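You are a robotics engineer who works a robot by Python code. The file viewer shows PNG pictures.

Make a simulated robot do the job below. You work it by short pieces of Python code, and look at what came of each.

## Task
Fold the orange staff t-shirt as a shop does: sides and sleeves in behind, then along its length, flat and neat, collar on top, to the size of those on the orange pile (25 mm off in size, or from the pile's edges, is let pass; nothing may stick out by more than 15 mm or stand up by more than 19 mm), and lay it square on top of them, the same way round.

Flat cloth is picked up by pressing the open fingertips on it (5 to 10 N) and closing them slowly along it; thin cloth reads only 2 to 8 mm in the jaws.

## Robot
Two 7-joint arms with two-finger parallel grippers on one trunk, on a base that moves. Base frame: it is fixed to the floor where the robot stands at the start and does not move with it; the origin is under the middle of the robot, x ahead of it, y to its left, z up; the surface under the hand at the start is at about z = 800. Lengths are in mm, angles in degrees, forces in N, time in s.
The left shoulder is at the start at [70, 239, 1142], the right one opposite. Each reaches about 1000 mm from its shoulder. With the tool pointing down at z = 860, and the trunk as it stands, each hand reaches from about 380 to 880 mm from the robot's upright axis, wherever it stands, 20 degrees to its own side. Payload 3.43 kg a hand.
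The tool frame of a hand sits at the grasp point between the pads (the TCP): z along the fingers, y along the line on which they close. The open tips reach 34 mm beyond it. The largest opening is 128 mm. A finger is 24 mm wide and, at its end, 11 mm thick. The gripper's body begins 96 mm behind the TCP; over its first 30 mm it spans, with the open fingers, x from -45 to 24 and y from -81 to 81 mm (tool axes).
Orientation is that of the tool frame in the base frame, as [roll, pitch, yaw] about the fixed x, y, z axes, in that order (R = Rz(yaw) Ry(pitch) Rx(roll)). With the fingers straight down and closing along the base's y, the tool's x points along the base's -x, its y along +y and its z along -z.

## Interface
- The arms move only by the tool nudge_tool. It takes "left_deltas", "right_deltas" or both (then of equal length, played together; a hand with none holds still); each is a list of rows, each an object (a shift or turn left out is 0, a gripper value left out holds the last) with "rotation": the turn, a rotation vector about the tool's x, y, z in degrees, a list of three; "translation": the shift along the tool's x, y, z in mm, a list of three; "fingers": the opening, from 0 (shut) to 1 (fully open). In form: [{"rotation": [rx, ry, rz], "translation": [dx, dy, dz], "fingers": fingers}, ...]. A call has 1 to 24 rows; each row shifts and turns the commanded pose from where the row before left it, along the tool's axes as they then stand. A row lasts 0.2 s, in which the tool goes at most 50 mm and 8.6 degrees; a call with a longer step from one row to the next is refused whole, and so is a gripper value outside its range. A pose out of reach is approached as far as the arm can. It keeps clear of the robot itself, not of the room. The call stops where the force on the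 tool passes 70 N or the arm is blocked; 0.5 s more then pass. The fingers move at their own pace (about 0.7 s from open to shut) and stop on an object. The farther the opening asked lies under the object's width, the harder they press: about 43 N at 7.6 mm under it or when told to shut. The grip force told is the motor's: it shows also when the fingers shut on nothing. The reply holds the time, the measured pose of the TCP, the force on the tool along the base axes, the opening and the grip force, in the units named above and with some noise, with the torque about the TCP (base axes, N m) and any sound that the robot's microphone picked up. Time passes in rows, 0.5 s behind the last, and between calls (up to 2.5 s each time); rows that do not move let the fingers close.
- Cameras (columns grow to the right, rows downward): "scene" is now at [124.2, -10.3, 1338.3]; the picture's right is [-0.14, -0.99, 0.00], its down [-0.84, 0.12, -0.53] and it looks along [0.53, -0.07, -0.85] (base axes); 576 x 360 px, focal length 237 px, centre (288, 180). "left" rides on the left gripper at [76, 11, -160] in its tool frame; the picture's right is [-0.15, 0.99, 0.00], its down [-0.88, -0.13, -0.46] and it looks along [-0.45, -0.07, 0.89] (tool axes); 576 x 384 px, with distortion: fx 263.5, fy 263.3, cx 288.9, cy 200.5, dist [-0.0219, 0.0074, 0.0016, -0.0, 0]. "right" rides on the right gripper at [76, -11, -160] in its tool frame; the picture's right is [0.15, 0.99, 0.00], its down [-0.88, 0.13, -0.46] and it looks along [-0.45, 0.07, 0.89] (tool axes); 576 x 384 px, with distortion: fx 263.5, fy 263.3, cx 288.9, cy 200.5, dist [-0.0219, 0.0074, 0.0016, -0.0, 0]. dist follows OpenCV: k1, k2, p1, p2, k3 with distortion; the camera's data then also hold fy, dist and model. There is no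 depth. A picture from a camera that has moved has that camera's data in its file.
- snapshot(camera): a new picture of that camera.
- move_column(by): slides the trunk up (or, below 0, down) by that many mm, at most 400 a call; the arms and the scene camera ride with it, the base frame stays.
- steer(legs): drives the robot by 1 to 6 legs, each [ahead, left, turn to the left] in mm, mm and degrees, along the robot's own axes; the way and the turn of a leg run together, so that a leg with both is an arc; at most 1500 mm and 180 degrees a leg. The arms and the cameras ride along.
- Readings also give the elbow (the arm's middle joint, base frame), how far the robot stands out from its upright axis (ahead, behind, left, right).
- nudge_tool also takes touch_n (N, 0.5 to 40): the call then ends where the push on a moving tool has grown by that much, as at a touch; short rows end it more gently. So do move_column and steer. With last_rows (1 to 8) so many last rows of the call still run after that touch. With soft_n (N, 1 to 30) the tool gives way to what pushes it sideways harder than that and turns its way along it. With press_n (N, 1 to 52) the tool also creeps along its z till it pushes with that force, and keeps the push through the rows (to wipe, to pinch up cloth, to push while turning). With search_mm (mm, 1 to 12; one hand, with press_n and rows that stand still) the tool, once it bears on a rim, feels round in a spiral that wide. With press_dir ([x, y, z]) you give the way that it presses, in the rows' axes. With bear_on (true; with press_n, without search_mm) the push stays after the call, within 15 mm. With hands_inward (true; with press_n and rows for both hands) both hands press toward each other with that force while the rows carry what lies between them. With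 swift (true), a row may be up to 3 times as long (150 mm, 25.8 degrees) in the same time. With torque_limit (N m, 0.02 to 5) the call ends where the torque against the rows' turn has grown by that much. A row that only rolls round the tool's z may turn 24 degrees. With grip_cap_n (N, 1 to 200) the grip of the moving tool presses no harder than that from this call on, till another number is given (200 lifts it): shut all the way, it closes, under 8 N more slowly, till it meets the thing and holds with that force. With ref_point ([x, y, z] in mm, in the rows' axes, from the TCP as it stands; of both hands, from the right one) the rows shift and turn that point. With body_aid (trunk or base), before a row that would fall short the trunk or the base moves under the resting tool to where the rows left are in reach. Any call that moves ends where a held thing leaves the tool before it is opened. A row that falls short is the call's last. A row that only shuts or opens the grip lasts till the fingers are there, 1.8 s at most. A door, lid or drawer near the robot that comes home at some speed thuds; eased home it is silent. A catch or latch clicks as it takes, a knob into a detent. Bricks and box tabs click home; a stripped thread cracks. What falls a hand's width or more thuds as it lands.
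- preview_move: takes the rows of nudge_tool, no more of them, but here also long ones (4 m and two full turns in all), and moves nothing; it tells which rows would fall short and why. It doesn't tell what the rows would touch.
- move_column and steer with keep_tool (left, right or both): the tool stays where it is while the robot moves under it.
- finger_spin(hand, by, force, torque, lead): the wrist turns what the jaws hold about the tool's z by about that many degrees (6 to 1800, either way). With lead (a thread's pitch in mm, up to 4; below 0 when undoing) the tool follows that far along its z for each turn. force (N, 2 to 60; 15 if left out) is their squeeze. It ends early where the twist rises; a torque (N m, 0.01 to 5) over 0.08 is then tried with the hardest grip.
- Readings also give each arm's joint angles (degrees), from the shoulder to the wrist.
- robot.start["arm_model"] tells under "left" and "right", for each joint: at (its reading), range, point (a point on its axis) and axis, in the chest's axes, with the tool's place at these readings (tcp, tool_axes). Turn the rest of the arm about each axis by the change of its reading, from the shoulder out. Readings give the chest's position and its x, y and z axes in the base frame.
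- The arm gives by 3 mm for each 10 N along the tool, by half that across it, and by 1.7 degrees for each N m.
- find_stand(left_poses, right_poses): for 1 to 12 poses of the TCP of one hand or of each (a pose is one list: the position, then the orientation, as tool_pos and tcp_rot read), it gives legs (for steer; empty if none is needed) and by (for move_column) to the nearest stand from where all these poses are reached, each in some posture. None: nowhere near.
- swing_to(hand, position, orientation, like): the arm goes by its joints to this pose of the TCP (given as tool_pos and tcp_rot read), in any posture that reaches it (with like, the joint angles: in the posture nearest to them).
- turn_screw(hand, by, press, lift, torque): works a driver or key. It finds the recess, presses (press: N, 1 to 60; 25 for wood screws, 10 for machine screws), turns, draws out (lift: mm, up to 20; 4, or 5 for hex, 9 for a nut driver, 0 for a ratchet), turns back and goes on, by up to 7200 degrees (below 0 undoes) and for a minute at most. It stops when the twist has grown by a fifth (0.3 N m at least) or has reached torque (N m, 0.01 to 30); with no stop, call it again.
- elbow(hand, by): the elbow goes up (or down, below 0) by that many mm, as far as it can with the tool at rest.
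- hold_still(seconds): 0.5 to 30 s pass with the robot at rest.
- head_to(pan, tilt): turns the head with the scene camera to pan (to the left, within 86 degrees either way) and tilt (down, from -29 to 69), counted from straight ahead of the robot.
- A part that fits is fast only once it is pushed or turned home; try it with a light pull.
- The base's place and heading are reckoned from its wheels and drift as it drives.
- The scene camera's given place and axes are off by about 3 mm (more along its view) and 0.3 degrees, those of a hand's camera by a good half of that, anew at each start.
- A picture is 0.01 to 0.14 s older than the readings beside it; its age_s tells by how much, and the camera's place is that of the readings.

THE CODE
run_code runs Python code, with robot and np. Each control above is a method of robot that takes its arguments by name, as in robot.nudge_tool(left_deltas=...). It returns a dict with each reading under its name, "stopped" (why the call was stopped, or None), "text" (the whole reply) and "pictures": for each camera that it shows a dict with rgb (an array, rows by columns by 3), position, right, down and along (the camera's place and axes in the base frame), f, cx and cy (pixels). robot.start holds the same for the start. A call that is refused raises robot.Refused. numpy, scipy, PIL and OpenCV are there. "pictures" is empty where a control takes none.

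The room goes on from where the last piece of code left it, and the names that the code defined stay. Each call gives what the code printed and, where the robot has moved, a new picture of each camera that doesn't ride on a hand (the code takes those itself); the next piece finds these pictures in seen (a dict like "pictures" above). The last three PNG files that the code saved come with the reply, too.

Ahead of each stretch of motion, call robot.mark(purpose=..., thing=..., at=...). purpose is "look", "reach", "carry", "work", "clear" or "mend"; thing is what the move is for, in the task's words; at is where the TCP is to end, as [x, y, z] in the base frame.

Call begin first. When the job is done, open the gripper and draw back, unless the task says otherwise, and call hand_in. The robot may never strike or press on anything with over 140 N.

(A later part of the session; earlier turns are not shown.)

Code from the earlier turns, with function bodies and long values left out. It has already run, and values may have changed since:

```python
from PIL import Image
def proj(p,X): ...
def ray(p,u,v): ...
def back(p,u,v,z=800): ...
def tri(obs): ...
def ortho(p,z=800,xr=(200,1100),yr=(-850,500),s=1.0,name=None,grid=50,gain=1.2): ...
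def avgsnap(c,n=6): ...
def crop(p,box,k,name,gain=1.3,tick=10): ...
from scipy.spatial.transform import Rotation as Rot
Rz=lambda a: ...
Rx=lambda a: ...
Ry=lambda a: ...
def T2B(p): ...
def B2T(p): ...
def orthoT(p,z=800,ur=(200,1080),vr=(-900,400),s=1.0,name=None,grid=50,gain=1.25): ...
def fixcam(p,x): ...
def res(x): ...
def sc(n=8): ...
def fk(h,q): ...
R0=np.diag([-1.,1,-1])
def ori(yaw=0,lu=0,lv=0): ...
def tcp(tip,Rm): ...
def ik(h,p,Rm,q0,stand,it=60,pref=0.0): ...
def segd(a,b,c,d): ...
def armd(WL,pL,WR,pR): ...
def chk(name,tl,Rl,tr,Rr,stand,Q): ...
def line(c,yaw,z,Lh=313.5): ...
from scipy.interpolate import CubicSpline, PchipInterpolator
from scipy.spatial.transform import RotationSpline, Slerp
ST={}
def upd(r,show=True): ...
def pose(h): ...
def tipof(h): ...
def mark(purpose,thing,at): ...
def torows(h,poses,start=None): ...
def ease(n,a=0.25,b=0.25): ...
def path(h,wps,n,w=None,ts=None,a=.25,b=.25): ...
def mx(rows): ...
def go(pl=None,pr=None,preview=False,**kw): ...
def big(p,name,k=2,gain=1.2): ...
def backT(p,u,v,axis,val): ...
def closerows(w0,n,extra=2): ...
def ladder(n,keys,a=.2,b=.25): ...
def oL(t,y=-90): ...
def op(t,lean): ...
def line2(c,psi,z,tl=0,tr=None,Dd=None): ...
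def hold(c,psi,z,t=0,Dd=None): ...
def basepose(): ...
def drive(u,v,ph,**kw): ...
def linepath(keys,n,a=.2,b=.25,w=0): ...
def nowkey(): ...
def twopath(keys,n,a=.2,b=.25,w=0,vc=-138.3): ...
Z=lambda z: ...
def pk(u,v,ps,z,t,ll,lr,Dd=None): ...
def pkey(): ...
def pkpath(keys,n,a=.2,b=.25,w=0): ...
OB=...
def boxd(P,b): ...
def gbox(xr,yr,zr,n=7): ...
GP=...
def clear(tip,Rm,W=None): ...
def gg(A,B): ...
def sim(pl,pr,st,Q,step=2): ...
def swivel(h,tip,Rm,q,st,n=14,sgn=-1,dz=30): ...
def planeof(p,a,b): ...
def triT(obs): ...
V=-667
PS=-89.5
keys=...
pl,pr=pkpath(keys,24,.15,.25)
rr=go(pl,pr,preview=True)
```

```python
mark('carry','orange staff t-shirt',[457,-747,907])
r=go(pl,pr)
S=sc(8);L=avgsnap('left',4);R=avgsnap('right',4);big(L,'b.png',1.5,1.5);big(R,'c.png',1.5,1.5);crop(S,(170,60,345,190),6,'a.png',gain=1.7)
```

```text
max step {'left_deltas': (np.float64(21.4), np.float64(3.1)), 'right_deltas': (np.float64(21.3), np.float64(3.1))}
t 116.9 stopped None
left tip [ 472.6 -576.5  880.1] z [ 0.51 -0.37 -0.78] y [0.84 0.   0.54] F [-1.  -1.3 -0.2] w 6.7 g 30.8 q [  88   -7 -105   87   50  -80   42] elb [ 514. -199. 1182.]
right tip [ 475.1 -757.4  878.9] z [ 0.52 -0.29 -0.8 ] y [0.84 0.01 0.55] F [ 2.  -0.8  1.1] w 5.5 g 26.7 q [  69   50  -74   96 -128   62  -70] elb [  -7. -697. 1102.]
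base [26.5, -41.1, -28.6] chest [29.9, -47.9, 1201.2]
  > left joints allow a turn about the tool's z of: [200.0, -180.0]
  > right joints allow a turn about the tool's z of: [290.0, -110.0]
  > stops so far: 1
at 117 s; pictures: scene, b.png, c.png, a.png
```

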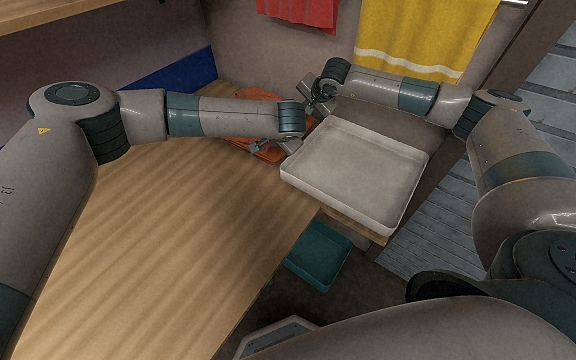

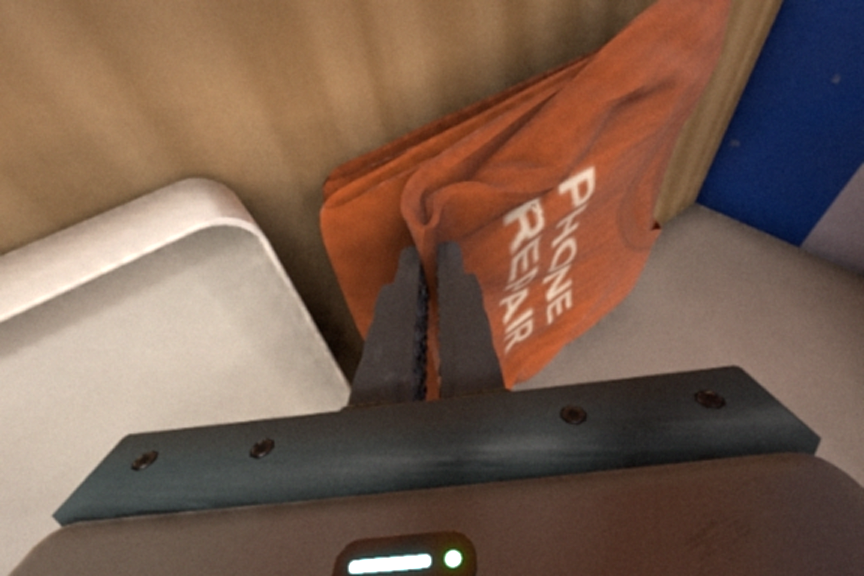

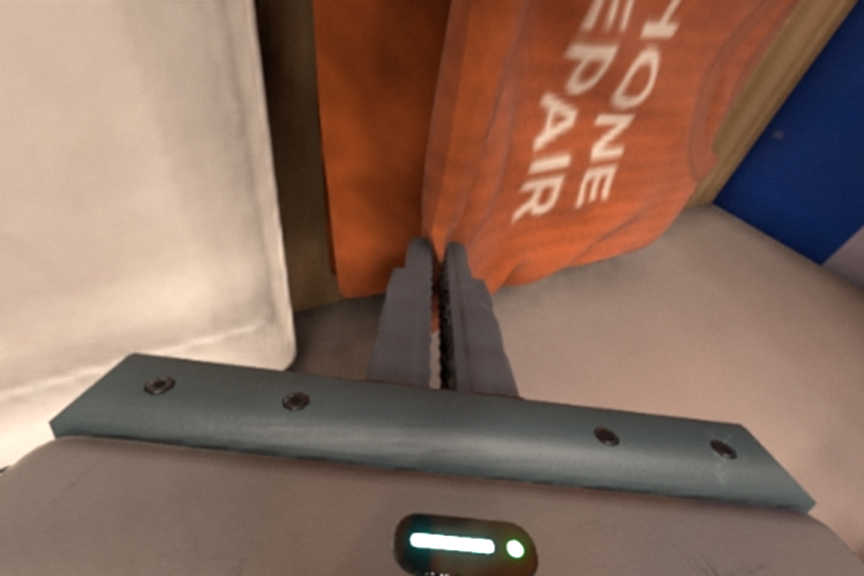

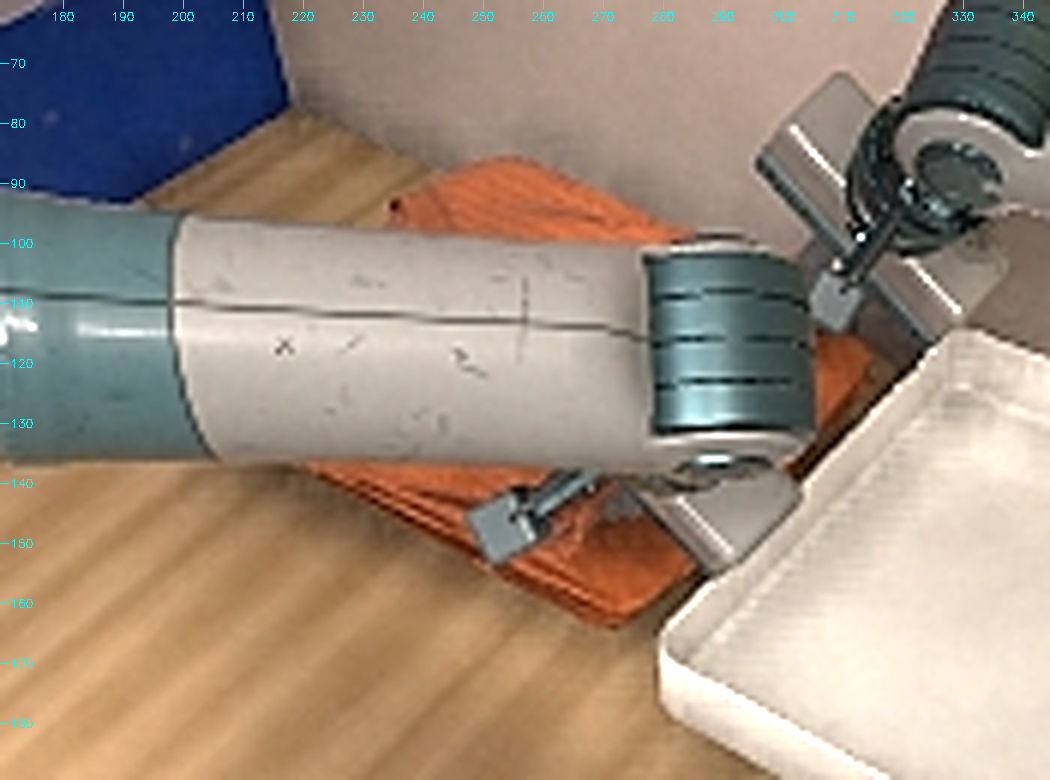

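```python
L=avgsnap('left',10);R=avgsnap('right',10);S=sc(10)
ims=[orthoT(p,855,(400,900),(-880,-430),1.5,None,grid=25,gain=1.4) for p in (L,R)]
Image.fromarray(np.concatenate(ims,1)).save('a.png')
crop(L,(200,0,520,270),3.5,'b.png',gain=1.4,tick=20);crop(R,(260,0,560,230),3.5,'c.png',gain=1.3,tick=20)
```

```text
at 117 s; pictures: a.png, b.png, c.png
```

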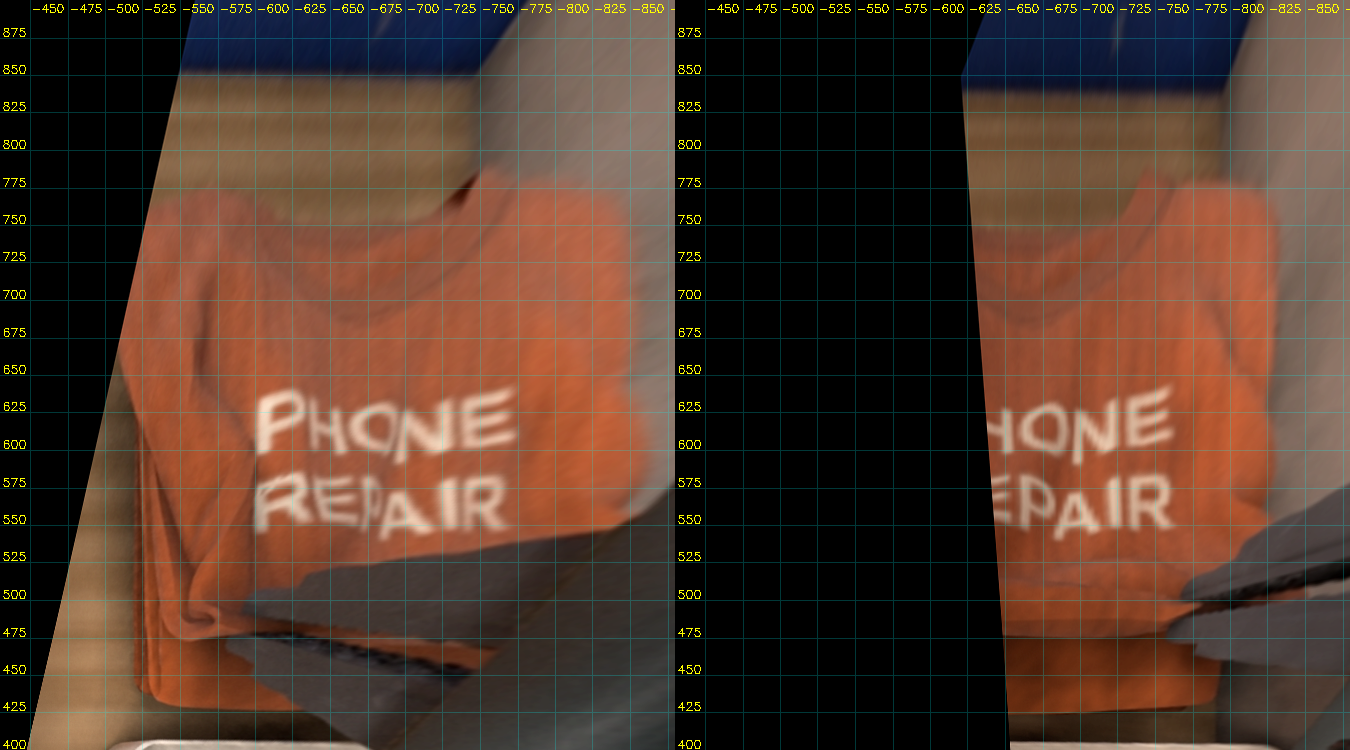

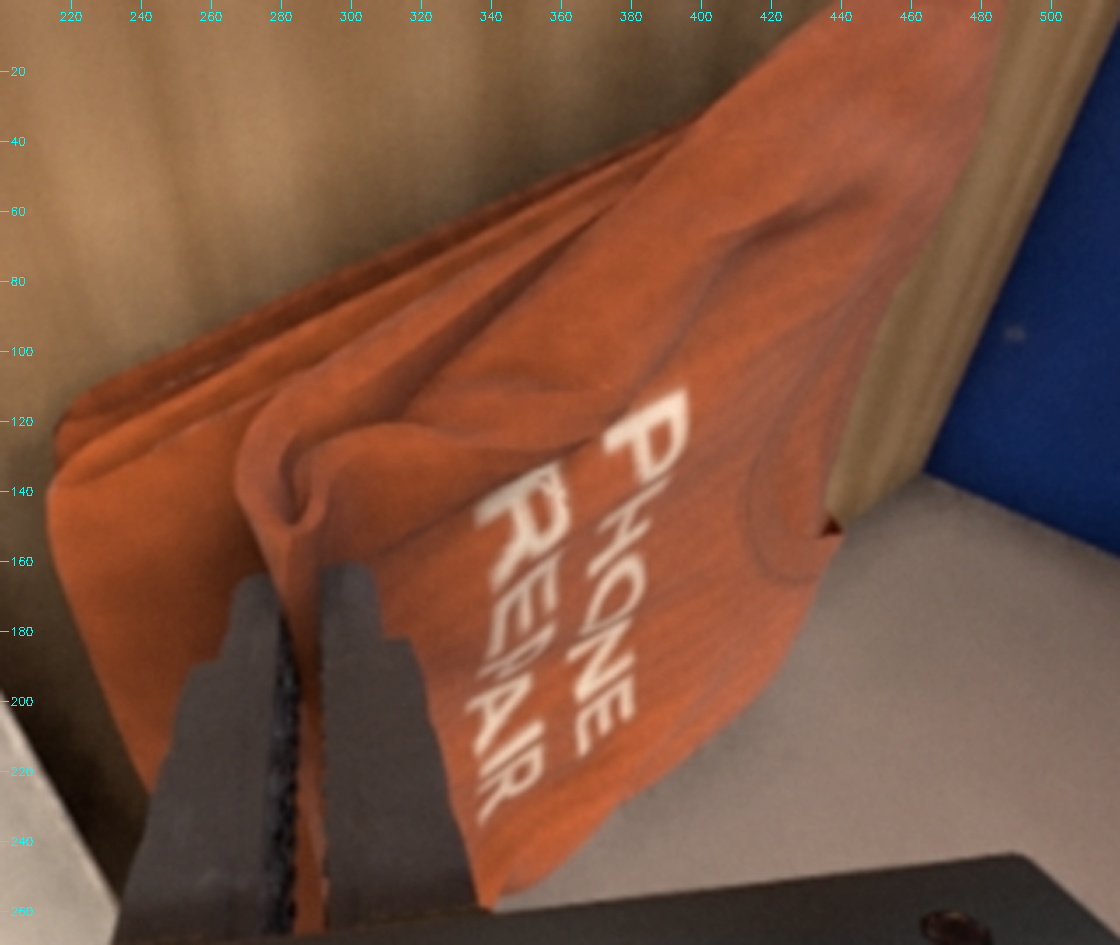

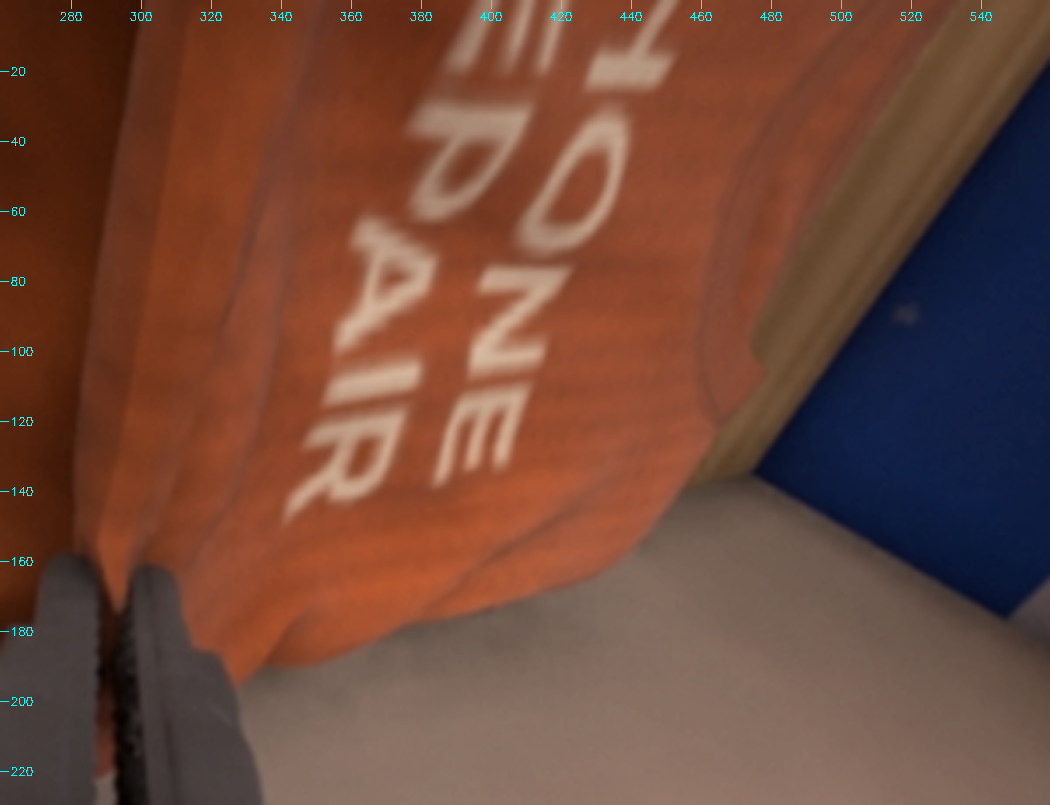

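```python
mark('look','left edge of the orange staff t-shirt on the pile',tcp(tipof('left'),pose('left')[1]))
r=upd(robot.elbow(hand='left',by=150))
S=sc(12);L=avgsnap('left',8);crop(S,(170,60,345,190),6,'a.png',gain=1.7)
ims=[orthoT(p,850,(400,900),(-880,-430),1.5,None,grid=25,gain=1.5) for p in (L,S)]
Image.fromarray(np.concatenate(ims,1)).save('b.png')
```

```text
t 118.6 stopped None
left tip [ 472.8 -576.5  879.8] z [ 0.51 -0.37 -0.78] y [0.84 0.01 0.54] F [-1.9 -1.7 -0.7] w 6.7 g 31.5 q [ 112  -20 -135   87   71  -51   60] elb [ 425. -244. 1326.]
right tip [ 475.5 -757.3  878.7] z [ 0.52 -0.29 -0.8 ] y [0.84 0.01 0.54] F [ 1.2 -1.5  0.8] w 5.5 g 25.9 q [  69   50  -74   96 -128   62  -70] elb [  -6. -697. 1102.]
base [26.5, -41.1, -28.6] chest [30.0, -48.0, 1201.1]
  > stops so far: 1
at 119 s; pictures: scene, a.png, b.png
```

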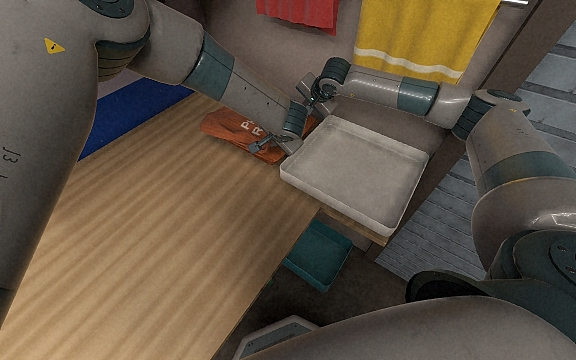

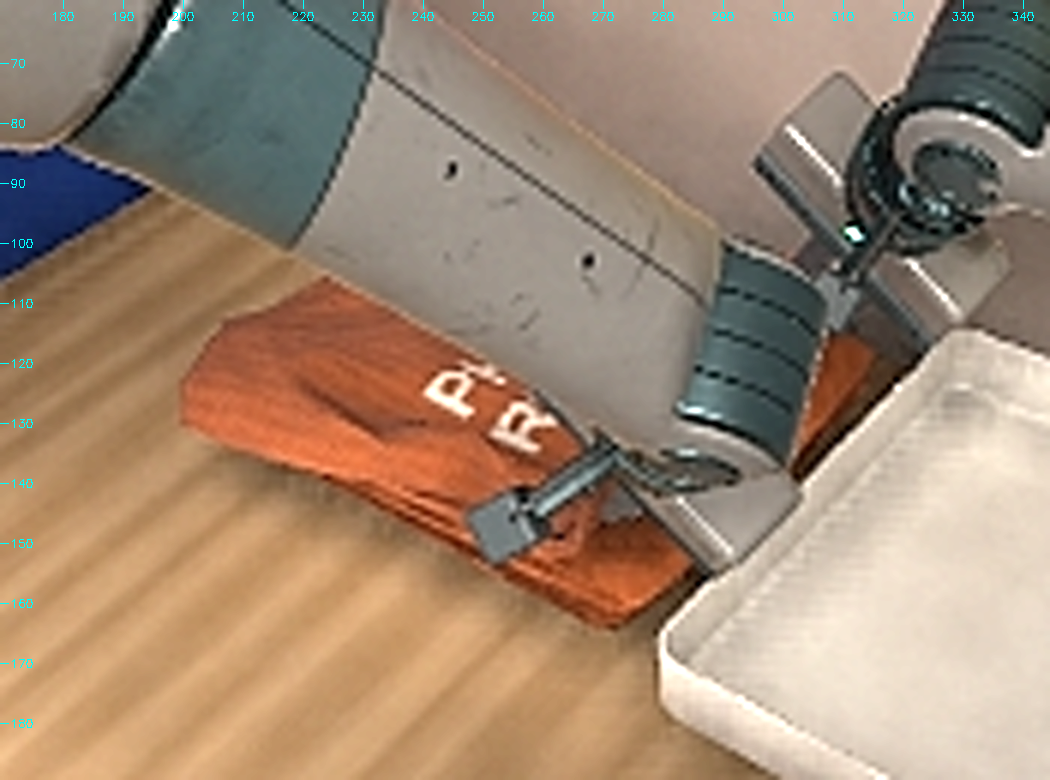

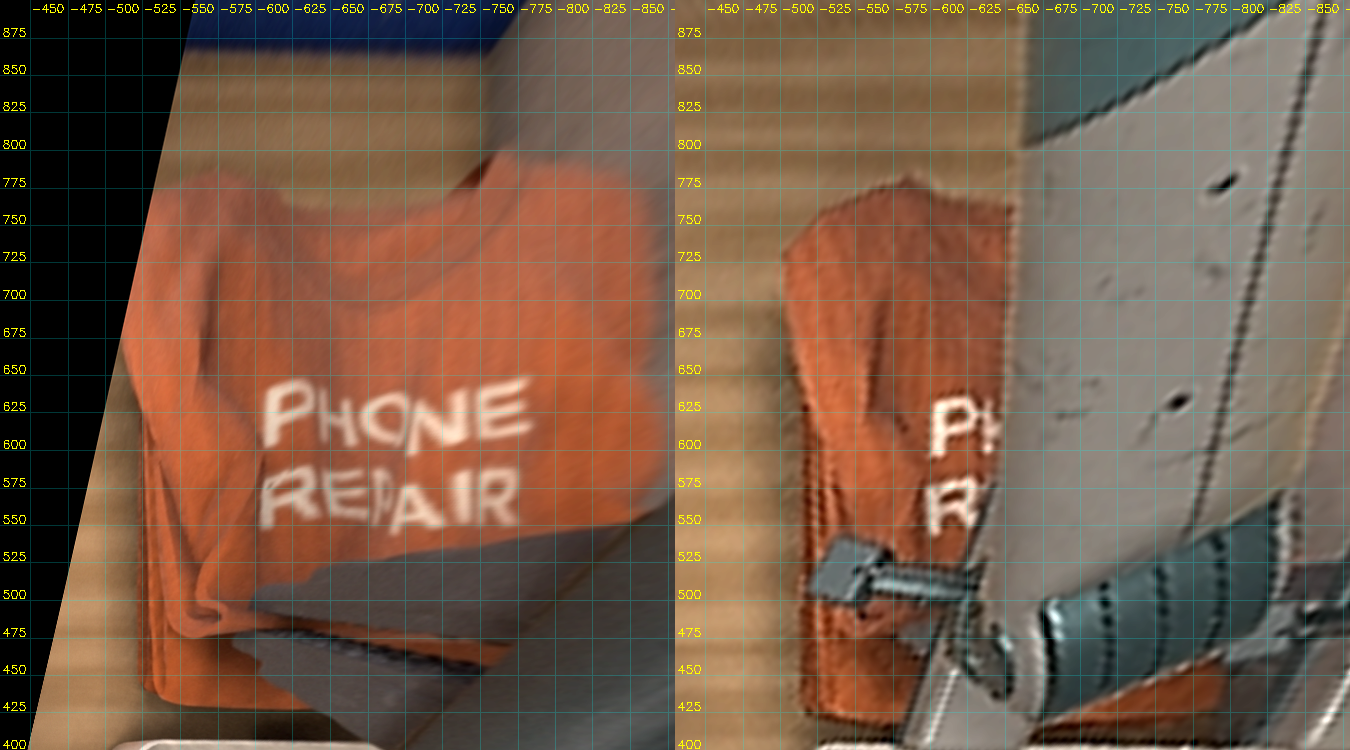

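```python
keys=[pkey(),(464,-667.5,-89.5,866,35,19,14),(458,-668,-89.5,858,36,18,12)]
pl,pr=pkpath(keys,4,.3,.4)
A,B=pl[-1],pr[-1]
pl+=[(A[0]+[-1,0,1],A[1],24)]*2;pr+=[(B[0]+[-1,0,1],B[1],24)]*2
pl2,pr2=pkpath([(457,-668,-89.5,859,36,18,12),(440,-667,-89.5,868,33,18,13),(422,-660,-89.5,895,27,20,17),(425,-625,-89.5,960,22,22,22)],9,.4,.3,w=24)
pl+=pl2;pr+=pr2
rr=go(pl,pr,preview=True)
Q=sim(pl,pr,(21.7,-43.8,-35.2,1202),(ST['left_joint angles'],ST['right_joint angles']),3)
```

```text
max step {'left_deltas': (np.float64(19.6), np.float64(3.6)), 'right_deltas': (np.float64(19.7), np.float64(4.2))}
every row is in reach
2 [ 462 -758  862] L [  93  -14 -115   81   57  -76   47] 0 [ 473 -233 1210] {'grip-tray': 31} R [  67   53  -75   94 -123   54  -75] 0 [ -29 -696 1101] {'grip-yellow': 14, 'wrist-yellow': 12, 'fore-yellow': 23, 'grip-tray': 32} gg 42
5 [ 458 -758  859] L [  86  -13 -108   80   50  -83   42] 0 [ 481 -225 1167] {'grip-tray': 26} R [  67   54  -76   94 -122   52  -76] 0 [ -35 -696 1103] {'grip-yellow': 10, 'wrist-yellow': 8, 'fore-yellow': 18, 'grip-tray': 28} gg 44
8 [ 432 -755  877] L [  85  -11 -101   84   51  -86   41] 0 [ 489 -218 1161] {'grip-tray': 23} R [  71   55  -78   99 -122   61  -73] 0 [ -39 -701 1122] {'grip-yellow': 14, 'wrist-yellow': 16, 'fore-yellow': 24, 'grip-tray': 25} gg 38
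11 [ 423 -736  926] L [ 88  -5 -96  92  57 -85  42] 0 [ 522 -191 1190] {} R [  79   52  -82  104 -123   75  -68] 0 [ -12 -704 1154] {'grip-yellow': 34, 'fore-yellow': 29, 'elbow-yellow': 33, 'upper-yellow': 36} gg 26
14 [ 426 -715  960] L [ 93  -2 -95  97  62 -84  43] 0 [ 539 -172 1222] {} R [  85   51  -85  107 -121   80  -63] 0 [   5 -704 1182] {'fore-yellow': 30, 'elbow-yellow': 21, 'upper-yellow': 24} gg 21
at 119 s; pictures: scene
```

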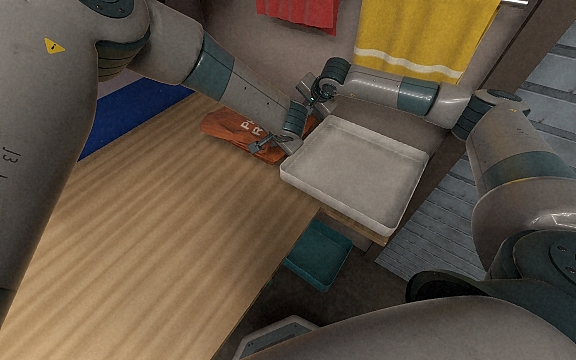

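```python
keys=[pkey(),(464,-667.5,-89.5,866,33,21,16),(458,-668,-89.5,858,33,20,15)]
pl,pr=pkpath(keys,4,.3,.4)
A,B=pl[-1],pr[-1]
pl+=[(A[0]+[-1,0,1],A[1],24)]*2;pr+=[(B[0]+[-1,0,1],B[1],24)]*2
def path2(wps,n,w=None,a=.25,b=.25):
    Ps=np.array([np.asarray(x[0],float) for x in wps]);Rs=Rot.from_matrix([x[1] for x in wps])
    d=np.maximum(np.linalg.norm(np.diff(Ps,axis=0),axis=1),np.degrees((Rs[:-1].inv()*Rs[1:]).magnitude())*5)+1e-3
    ts=np.r_[0,np.cumsum(d)]/d.sum();s=np.clip(ease(n,a,b),0,1)
    PP=PchipInterpolator(ts,Ps)(s);RR=Slerp(ts,Rs)(np.clip(s,ts[0],ts[-1])).as_matrix()
    return [(PP[i],RR[i],w) for i in range(n)]
pl+=path2([pl[-1][:2],([440,-577,869],op(31,20)),([424,-568,898],op(27,21)),([470,-490,935],op(20,22)),([640,-430,915],op(10,22))],17,24,a=.5,b=.25)
pr+=path2([pr[-1][:2],([441,-757,869],op(31,15)),([425,-750,898],op(27,18)),([435,-715,970],op(24,20))],11,24,a=.5,b=.35)
pr+=[pr[-1]]*6
rr=go(pl,pr,preview=True)
Q=sim(pl,pr,(21.7,-43.8,-35.2,1202),(ST['left_joint angles'],ST['right_joint angles']),3)
```

```text
max step {'left_deltas': (np.float64(31.8), np.float64(1.9)), 'right_deltas': (np.float64(17.9), np.float64(2.5))}
every row is in reach
2 [ 461 -758  861] L [  93  -12 -115   83   57  -73   48] 0 [ 485 -224 1213] {'grip-tray': 32} R [  68   52  -77   95 -126   58  -72] 0 [ -18 -695 1103] {'grip-yellow': 22, 'wrist-yellow': 23, 'fore-yellow': 28, 'elbow-yellow': 43, 'grip-tray': 33} gg 40
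5 [ 458 -758  859] L [  87  -11 -107   82   51  -80   43] 0 [ 493 -216 1171] {'grip-tray': 28} R [  69   52  -78   95 -125   57  -72] 0 [ -22 -696 1107] {'grip-yellow': 20, 'wrist-yellow': 20, 'fore-yellow': 27, 'elbow-yellow': 44, 'grip-tray': 29} gg 40
8 [ 439 -757  871] L [  85  -10 -102   85   50  -83   41] 0 [ 498 -211 1162] {'grip-tray': 26} R [  71   54  -80   98 -123   60  -71] 0 [ -31 -700 1120] {'grip-yellow': 17, 'wrist-yellow': 19, 'fore-yellow': 25, 'grip-tray': 27} gg 40
11 [ 425 -745  913] L [ 88  -4 -97  93  55 -84  42] 0 [ 526 -186 1184] {} R [  77   54  -82  103 -123   70  -68] 0 [ -24 -704 1148] {'grip-yellow': 24, 'wrist-yellow': 42, 'fore-yellow': 29, 'elbow-yellow': 41, 'upper-yellow': 44} gg 46
14 [ 431 -723  957] L [ 90   8 -95 104  60 -81  41] 0 [ 585 -110 1202] {} R [  84   52  -83  105 -120   77  -65] 0 [  -5 -705 1175] {'fore-yellow': 30, 'elbow-yellow': 27, 'upper-yellow': 30} gg 94
17 [ 435 -715  970] L [ 90  18 -94 104  64 -75  32] 0 [ 617  -45 1199] {'fore-shelf': 40, 'elbow-shelf': 23, 'upper-shelf': 26} R [  87   51  -86  106 -119   78  -64] 0 [   4 -704 1190] {'fore-yellow': 29, 'elbow-yellow': 21, 'upper-yellow': 24, 'elbow-rail': 41, 'upper-rail': 44} gg 130
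20 [ 435 -715  970] L [ 87  25 -92  96  70 -69  18] 0 [ 632    1 1185] {'fore-shelf': 38, 'elbow-shelf': 21, 'upper-shelf': 24} R [  88   51  -88  106 -118   77  -63] 0 [   4 -704 1197] {'fore-yellow': 29, 'elbow-yellow': 21, 'upper-yellow': 24, 'elbow-rail': 37, 'upper-rail': 40} gg 175
at 119 s; pictures: scene
```

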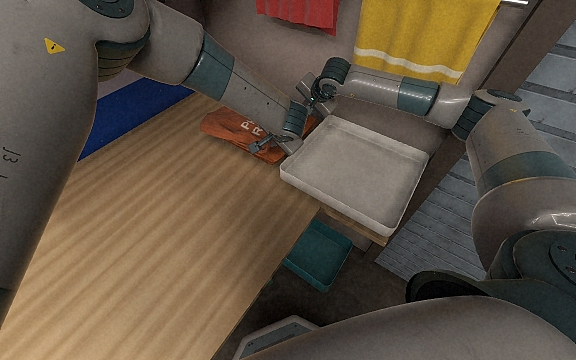

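```python
mark('carry','orange staff t-shirt',[440,-749,886])
r=upd(robot.elbow(hand='left',by=-200),False);print(B2T(ST['left_elbow']))
rr=go(pl,pr,preview=True)
if 'every row' in rr['text']:
    r=go(pl[:4],pr[:4])
    mark('clear','orange staff t-shirt',[422,-703,1000])
    r=go(pl[4:],pr[4:])
    S=sc(12);L=avgsnap('left',8);R=avgsnap('right',8);big(L,'b.png',2,1.5);big(R,'c.png',2,1.5);crop(S,(170,60,345,190),6,'a.png',gain=1.7)
```

```text
[ 514.9705845  -188.50808232 1126.        ]
max step {'left_deltas': (np.float64(31.8), np.float64(1.9)), 'right_deltas': (np.float64(17.9), np.float64(2.5))}
every row is in reach
max step {'left_deltas': (np.float64(8.8), np.float64(0.8)), 'right_deltas': (np.float64(9.0), np.float64(0.8))}
t 122.0 stopped None
left tip [ 458.  -578.1  858.7] z [ 0.52 -0.34 -0.78] y [0.84 0.01 0.55] F [-0.5 -0.9  1.6] w 6.7 g 31.7 q [ 78  -8 -96  84  40 -89  36] elb [ 498. -202. 1113.]
right tip [ 458.9 -757.6  858.5] z [ 0.53 -0.25 -0.81] y [0.84 0.01 0.55] F [ 2.5 -0.8  1.3] w 5.5 g 26.2 q [  67   52  -74   97 -126   59  -72] elb [ -25. -698. 1096.]
base [26.6, -41.1, -28.6] chest [29.7, -47.8, 1201.5]
  > left joints allow a turn about the tool's z of: [230.0, -170.0]
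  > right joints allow a turn about the tool's z of: [290.0, -110.0]
  > stops so far: 1
max step {'left_deltas': (np.float64(31.8), np.float64(1.9)), 'right_deltas': (np.float64(17.9), np.float64(2.5))}
t 127.0 stopped None
left tip [ 639.9 -430.5  914.6] z [ 0.16 -0.37 -0.91] y [ 0.98 -0.    0.17] F [-2.5 -1.8 -0.5] w 23.7 g 0.1 q [ 78  25 -77  93  65 -78  10] elb [ 626.    8. 1123.]
right tip [ 434.6 -714.9  969.4] z [ 0.38 -0.34 -0.86] y [ 0.91 -0.    0.41] F [ 1.3 -1.4  0.2] w 24.4 g 0.1 q [  78   50  -73  107 -122   84  -66] elb [   4. -704. 1152.]
base [26.5, -41.1, -28.6] chest [30.6, -46.7, 1201.7]
  > left joints allow a turn about the tool's z of: [190.0, -210.0]
  > right joints allow a turn about the tool's z of: [270.0, -110.0]
  > stops so far: 1
at 127 s; pictures: scene, b.png, c.png, a.png
```

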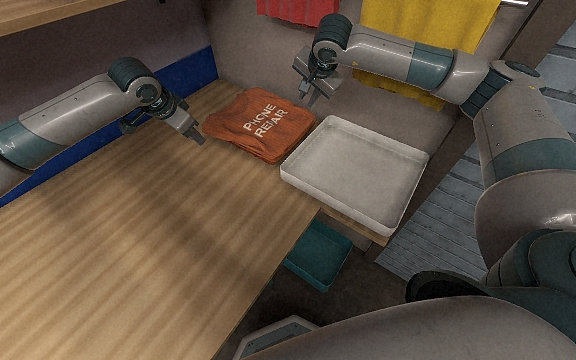

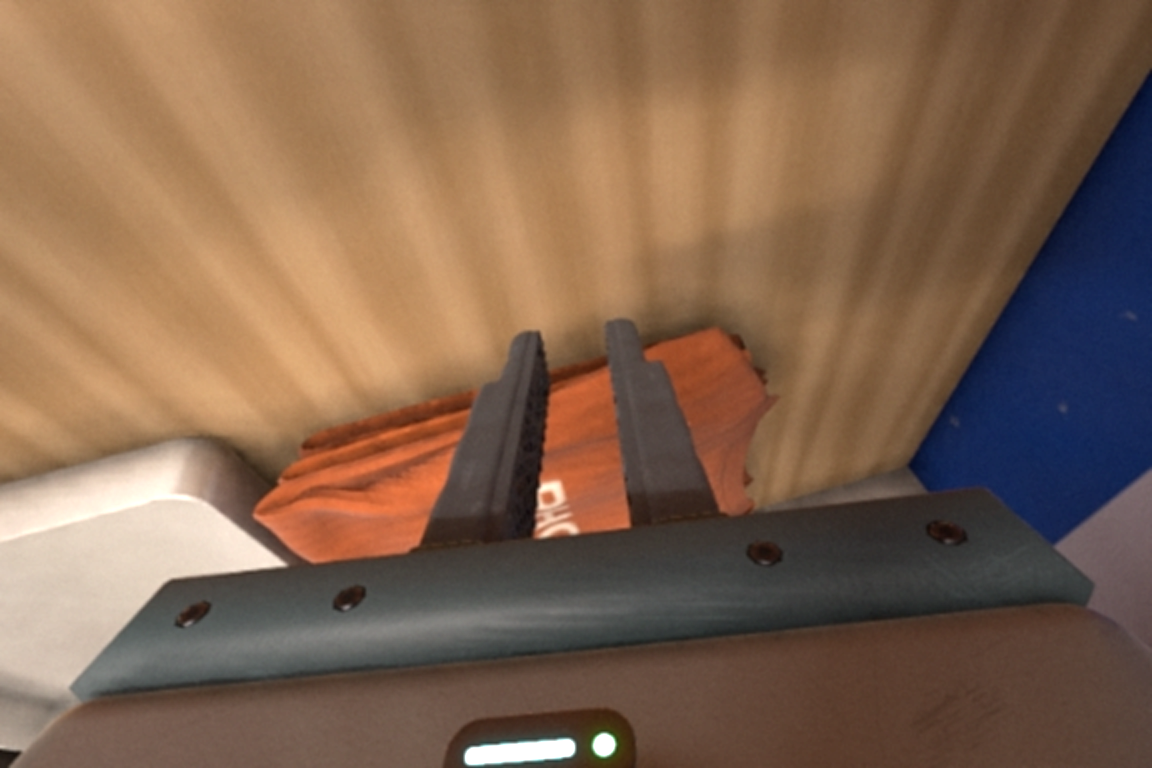

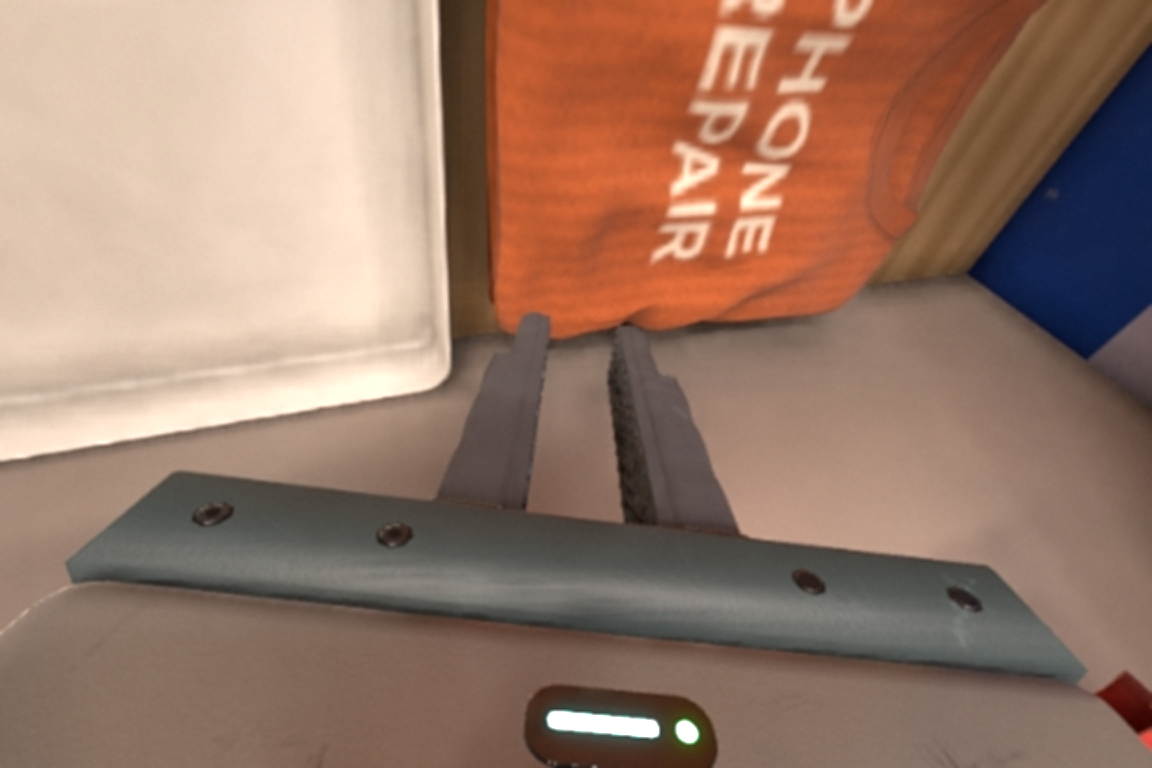

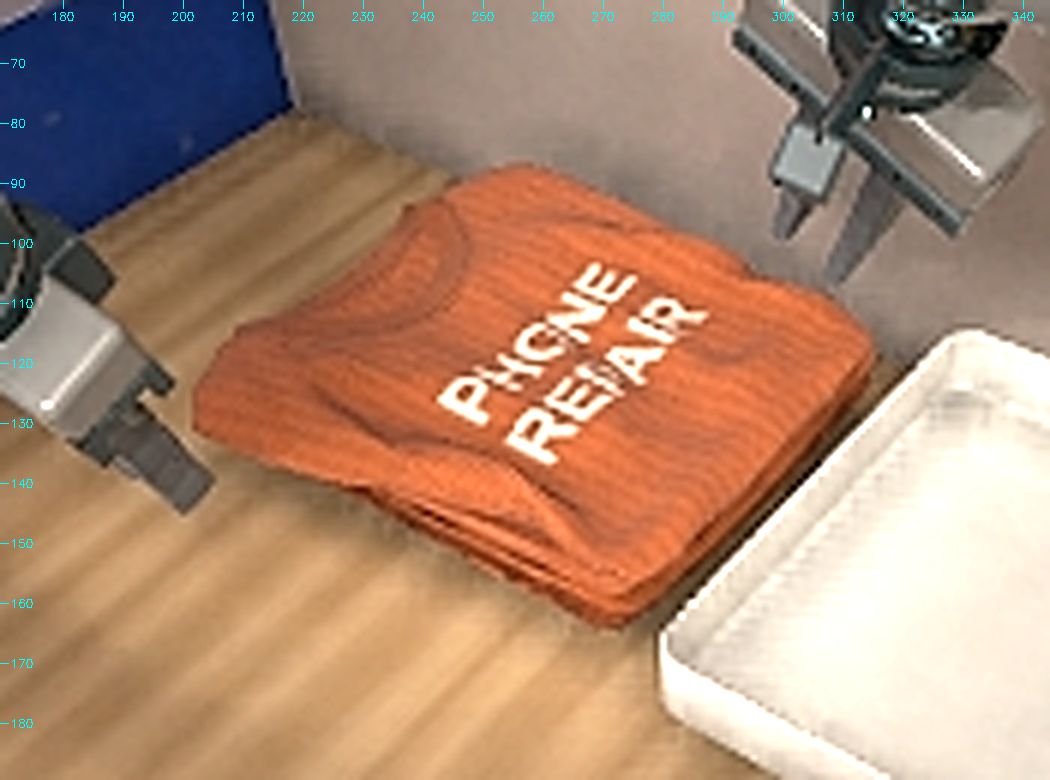

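```python
S=sc(24);L=avgsnap('left',12);R=avgsnap('right',12);S3,L3,R3=S,L,R
ims=[orthoT(p,856,(400,830),(-860,-470),1.7,None,grid=25,gain=1.5) for p in (S,R)]
Image.fromarray(np.concatenate(ims,1)).save('a.png')
orthoT(L,850,(400,830),(-760,-440),2,'b.png',grid=25,gain=1.5)
crop(L,(115,150,400,290),4.5,'c.png',gain=1.5)
for p in (S,L,R): print(np.round(B2T(p['position'])))
```

```text
[ 107. -143. 1405.]
[ 625. -288. 1066.]
[ 360. -577. 1107.]
at 127 s; pictures: a.png, b.png, c.png
```

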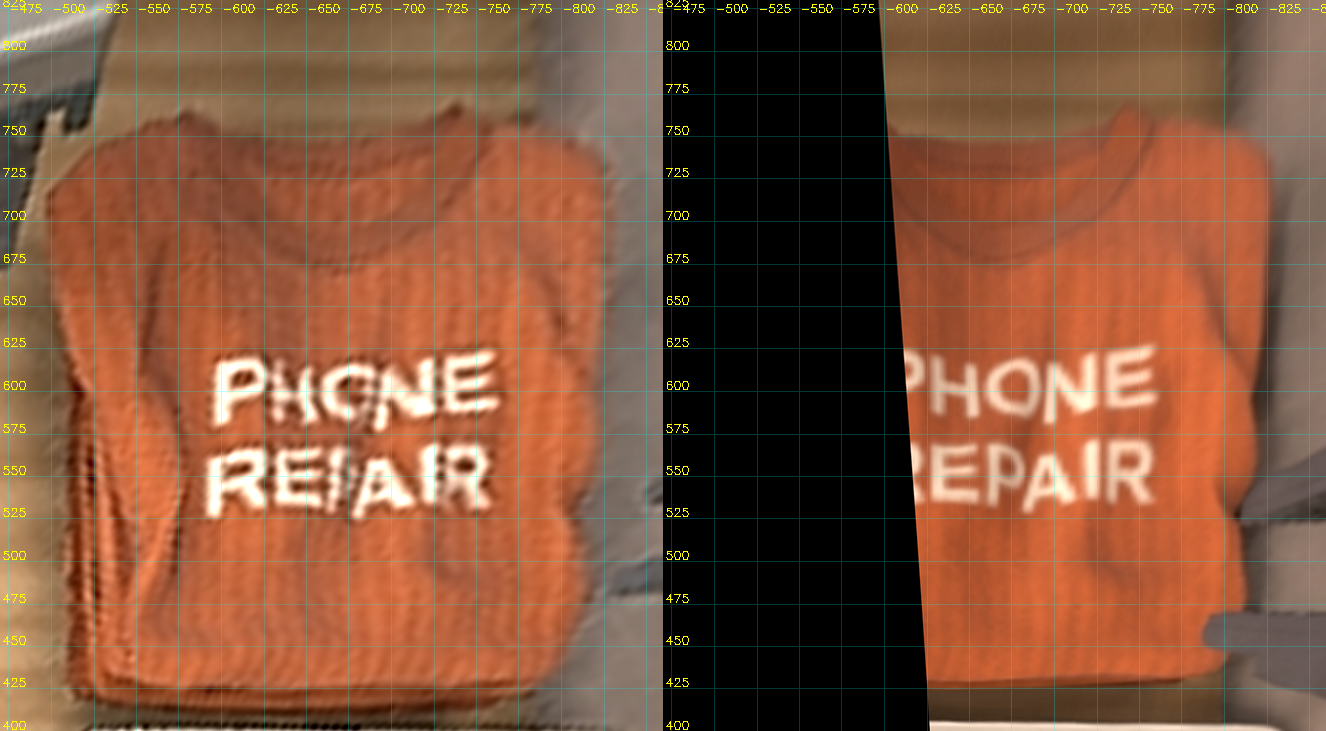

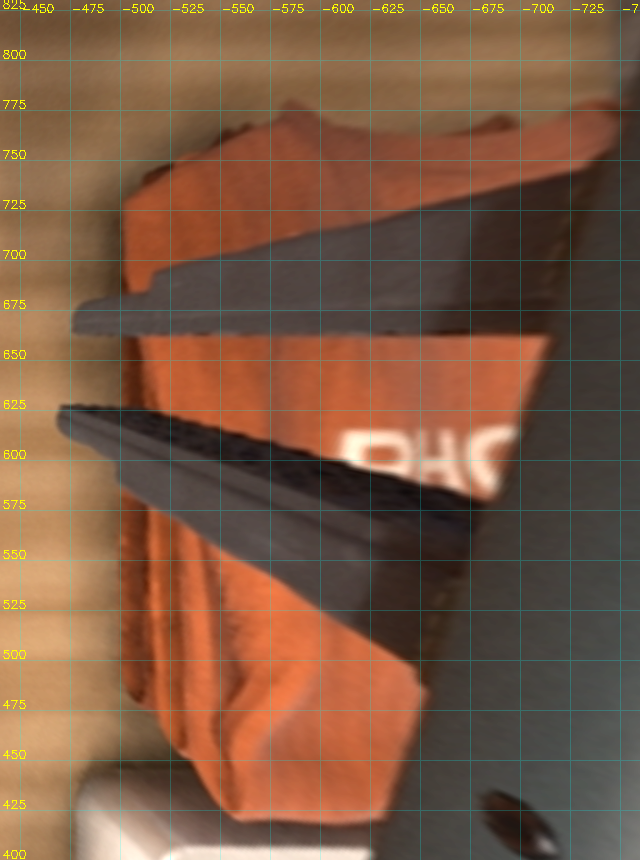

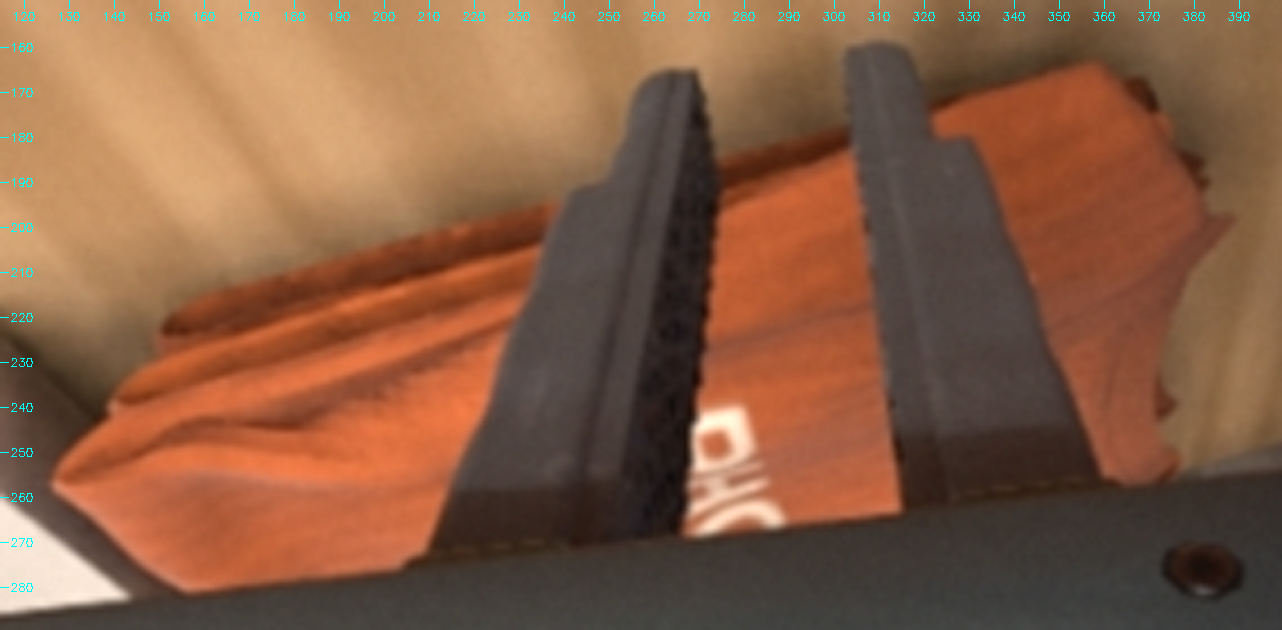

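```python
def oS(tilt,yaw=0): return Rz(yaw)@Rx(-tilt)@Rz(180)@R0   # from the left, fingertips toward -v, camera on the far side
print(oS(62).round(2))
Rl=pose('left')[1]
mid=Slerp([0,1],Rot.from_matrix([Rl,oS(62)]))(0.7).as_matrix()
pl=path('left',[([690,-430,895],mid),([706,-462,855],oS(62))],16,w=50)
rr=go(pl,None,preview=True)
Qc=(ST['left_joint angles'],ST['right_joint angles'])
pr=[(tipof('right'),pose('right')[1],None)]*16
Q=sim(pl,pr,(21.7,-43.8,-35.2,1202),Qc,3)
print([int((GP@p[1].T+tcp(*p[:2]))[:,2].min()) for p in pl])
```

```text
[[ 1.   -0.    0.  ]
 [-0.   -0.47 -0.88]
 [ 0.    0.88 -0.47]]
max step {'left_deltas': (np.float64(15.5), np.float64(6.9))}
every row is in reach
2 [ 435 -715  969] L [ 77  27 -80  95  62 -72   2] 0 [ 631   26 1123] {} R [  82   50  -79  106 -121   81  -66] 0 [   5 -703 1167] {'fore-yellow': 30, 'elbow-yellow': 22, 'upper-yellow': 25} gg 214
5 [ 435 -715  969] L [ 75  32 -81  99  55 -60 -14] 0 [ 634   66 1111] {} R [  84   51  -83  106 -120   79  -64] 0 [   4 -704 1180] {'fore-yellow': 30, 'elbow-yellow': 21, 'upper-yellow': 24} gg 266
8 [ 435 -715  969] L [ 72  37 -83  99  52 -45 -33] 0 [ 634  103 1097] {} R [  87   51  -86  106 -119   78  -64] 0 [   3 -704 1189] {'fore-yellow': 29, 'elbow-yellow': 21, 'upper-yellow': 24, 'elbow-rail': 42} gg 301
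11 [ 435 -715  969] L [ 72  39 -88  93  61 -26 -61] 0 [ 633  119 1095] {} R [  88   51  -88  106 -118   77  -63] 0 [   3 -704 1196] {'fore-yellow': 29, 'elbow-yellow': 21, 'upper-yellow': 24, 'elbow-rail': 38, 'upper-rail': 41} gg 313
14 [ 435 -715  969] L [  71   36  -93   81  100  -14 -114] 0 [ 630   94 1084] {} R [  89   51  -90  106 -118   76  -63] 0 [   3 -704 1201] {'fore-yellow': 29, 'elbow-yellow': 21, 'upper-yellow': 24, 'elbow-rail': 35, 'upper-rail': 38} gg 321
[907, 906, 905, 903, 900, 897, 894, 891, 887, 883, 879, 872, 861, 852, 845, 842]
at 127 s; pictures: scene
```

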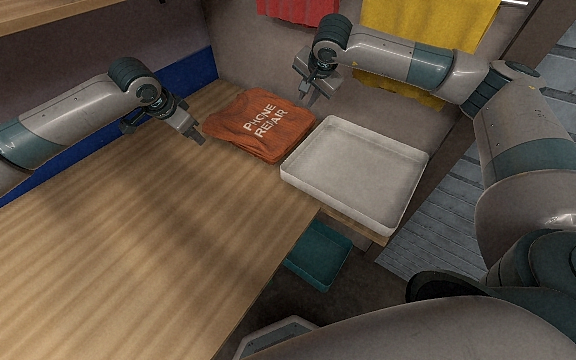

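```python
RG=oS(57,-8)
mid=Slerp([0,1],Rot.from_matrix([Rl,RG]))(0.7).as_matrix()
pl=path('left',[([692,-432,895],mid),([710,-464,856],RG)],16,w=50)
rr=go(pl,None,preview=True)
if 'every row' in rr['text']:
    mark('mend','orange staff t-shirt (left shoulder fold rolled open)',[710,-495,870])
    r=go(pl,None)
    S=sc(8);L=avgsnap('left',8);big(L,'b.png',2,1.5);crop(S,(150,60,345,190),5.5,'a.png',gain=1.7)
    orthoT(L,847,(500,830),(-760,-440),2.5,'c.png',grid=25,gain=1.5);print(B2T(L['position']))
```

```text
max step {'left_deltas': (np.float64(15.5), np.float64(7.3))}
every row is in reach
max step {'left_deltas': (np.float64(15.5), np.float64(7.3))}
t 131.0 stopped None
left tip [ 710.3 -463.1  855.6] z [-0.12 -0.83 -0.54] y [-0.07 -0.54  0.84] F [-0.4  0.2 -0.1] w 49.6 g 0.0 q [  64   32  -74   73  106  -36 -135] elb [ 615.   76. 1047.]
right tip [ 435.8 -714.5  969.4] z [ 0.38 -0.34 -0.86] y [ 0.91 -0.    0.41] F [ 2.3 -2.   0.5] w 24.4 g 0.1 q [  78   50  -74  107 -122   84  -66] elb [   5. -704. 1152.]
base [26.5, -41.1, -28.6] chest [30.8, -46.3, 1202.0]
  > left joints allow a turn about the tool's z of: [30.0, -340.0]
  > stops so far: 1
[ 807.5939966  -318.87199101  970.2       ]
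at 131 s; pictures: scene, b.png, a.png, c.png
```

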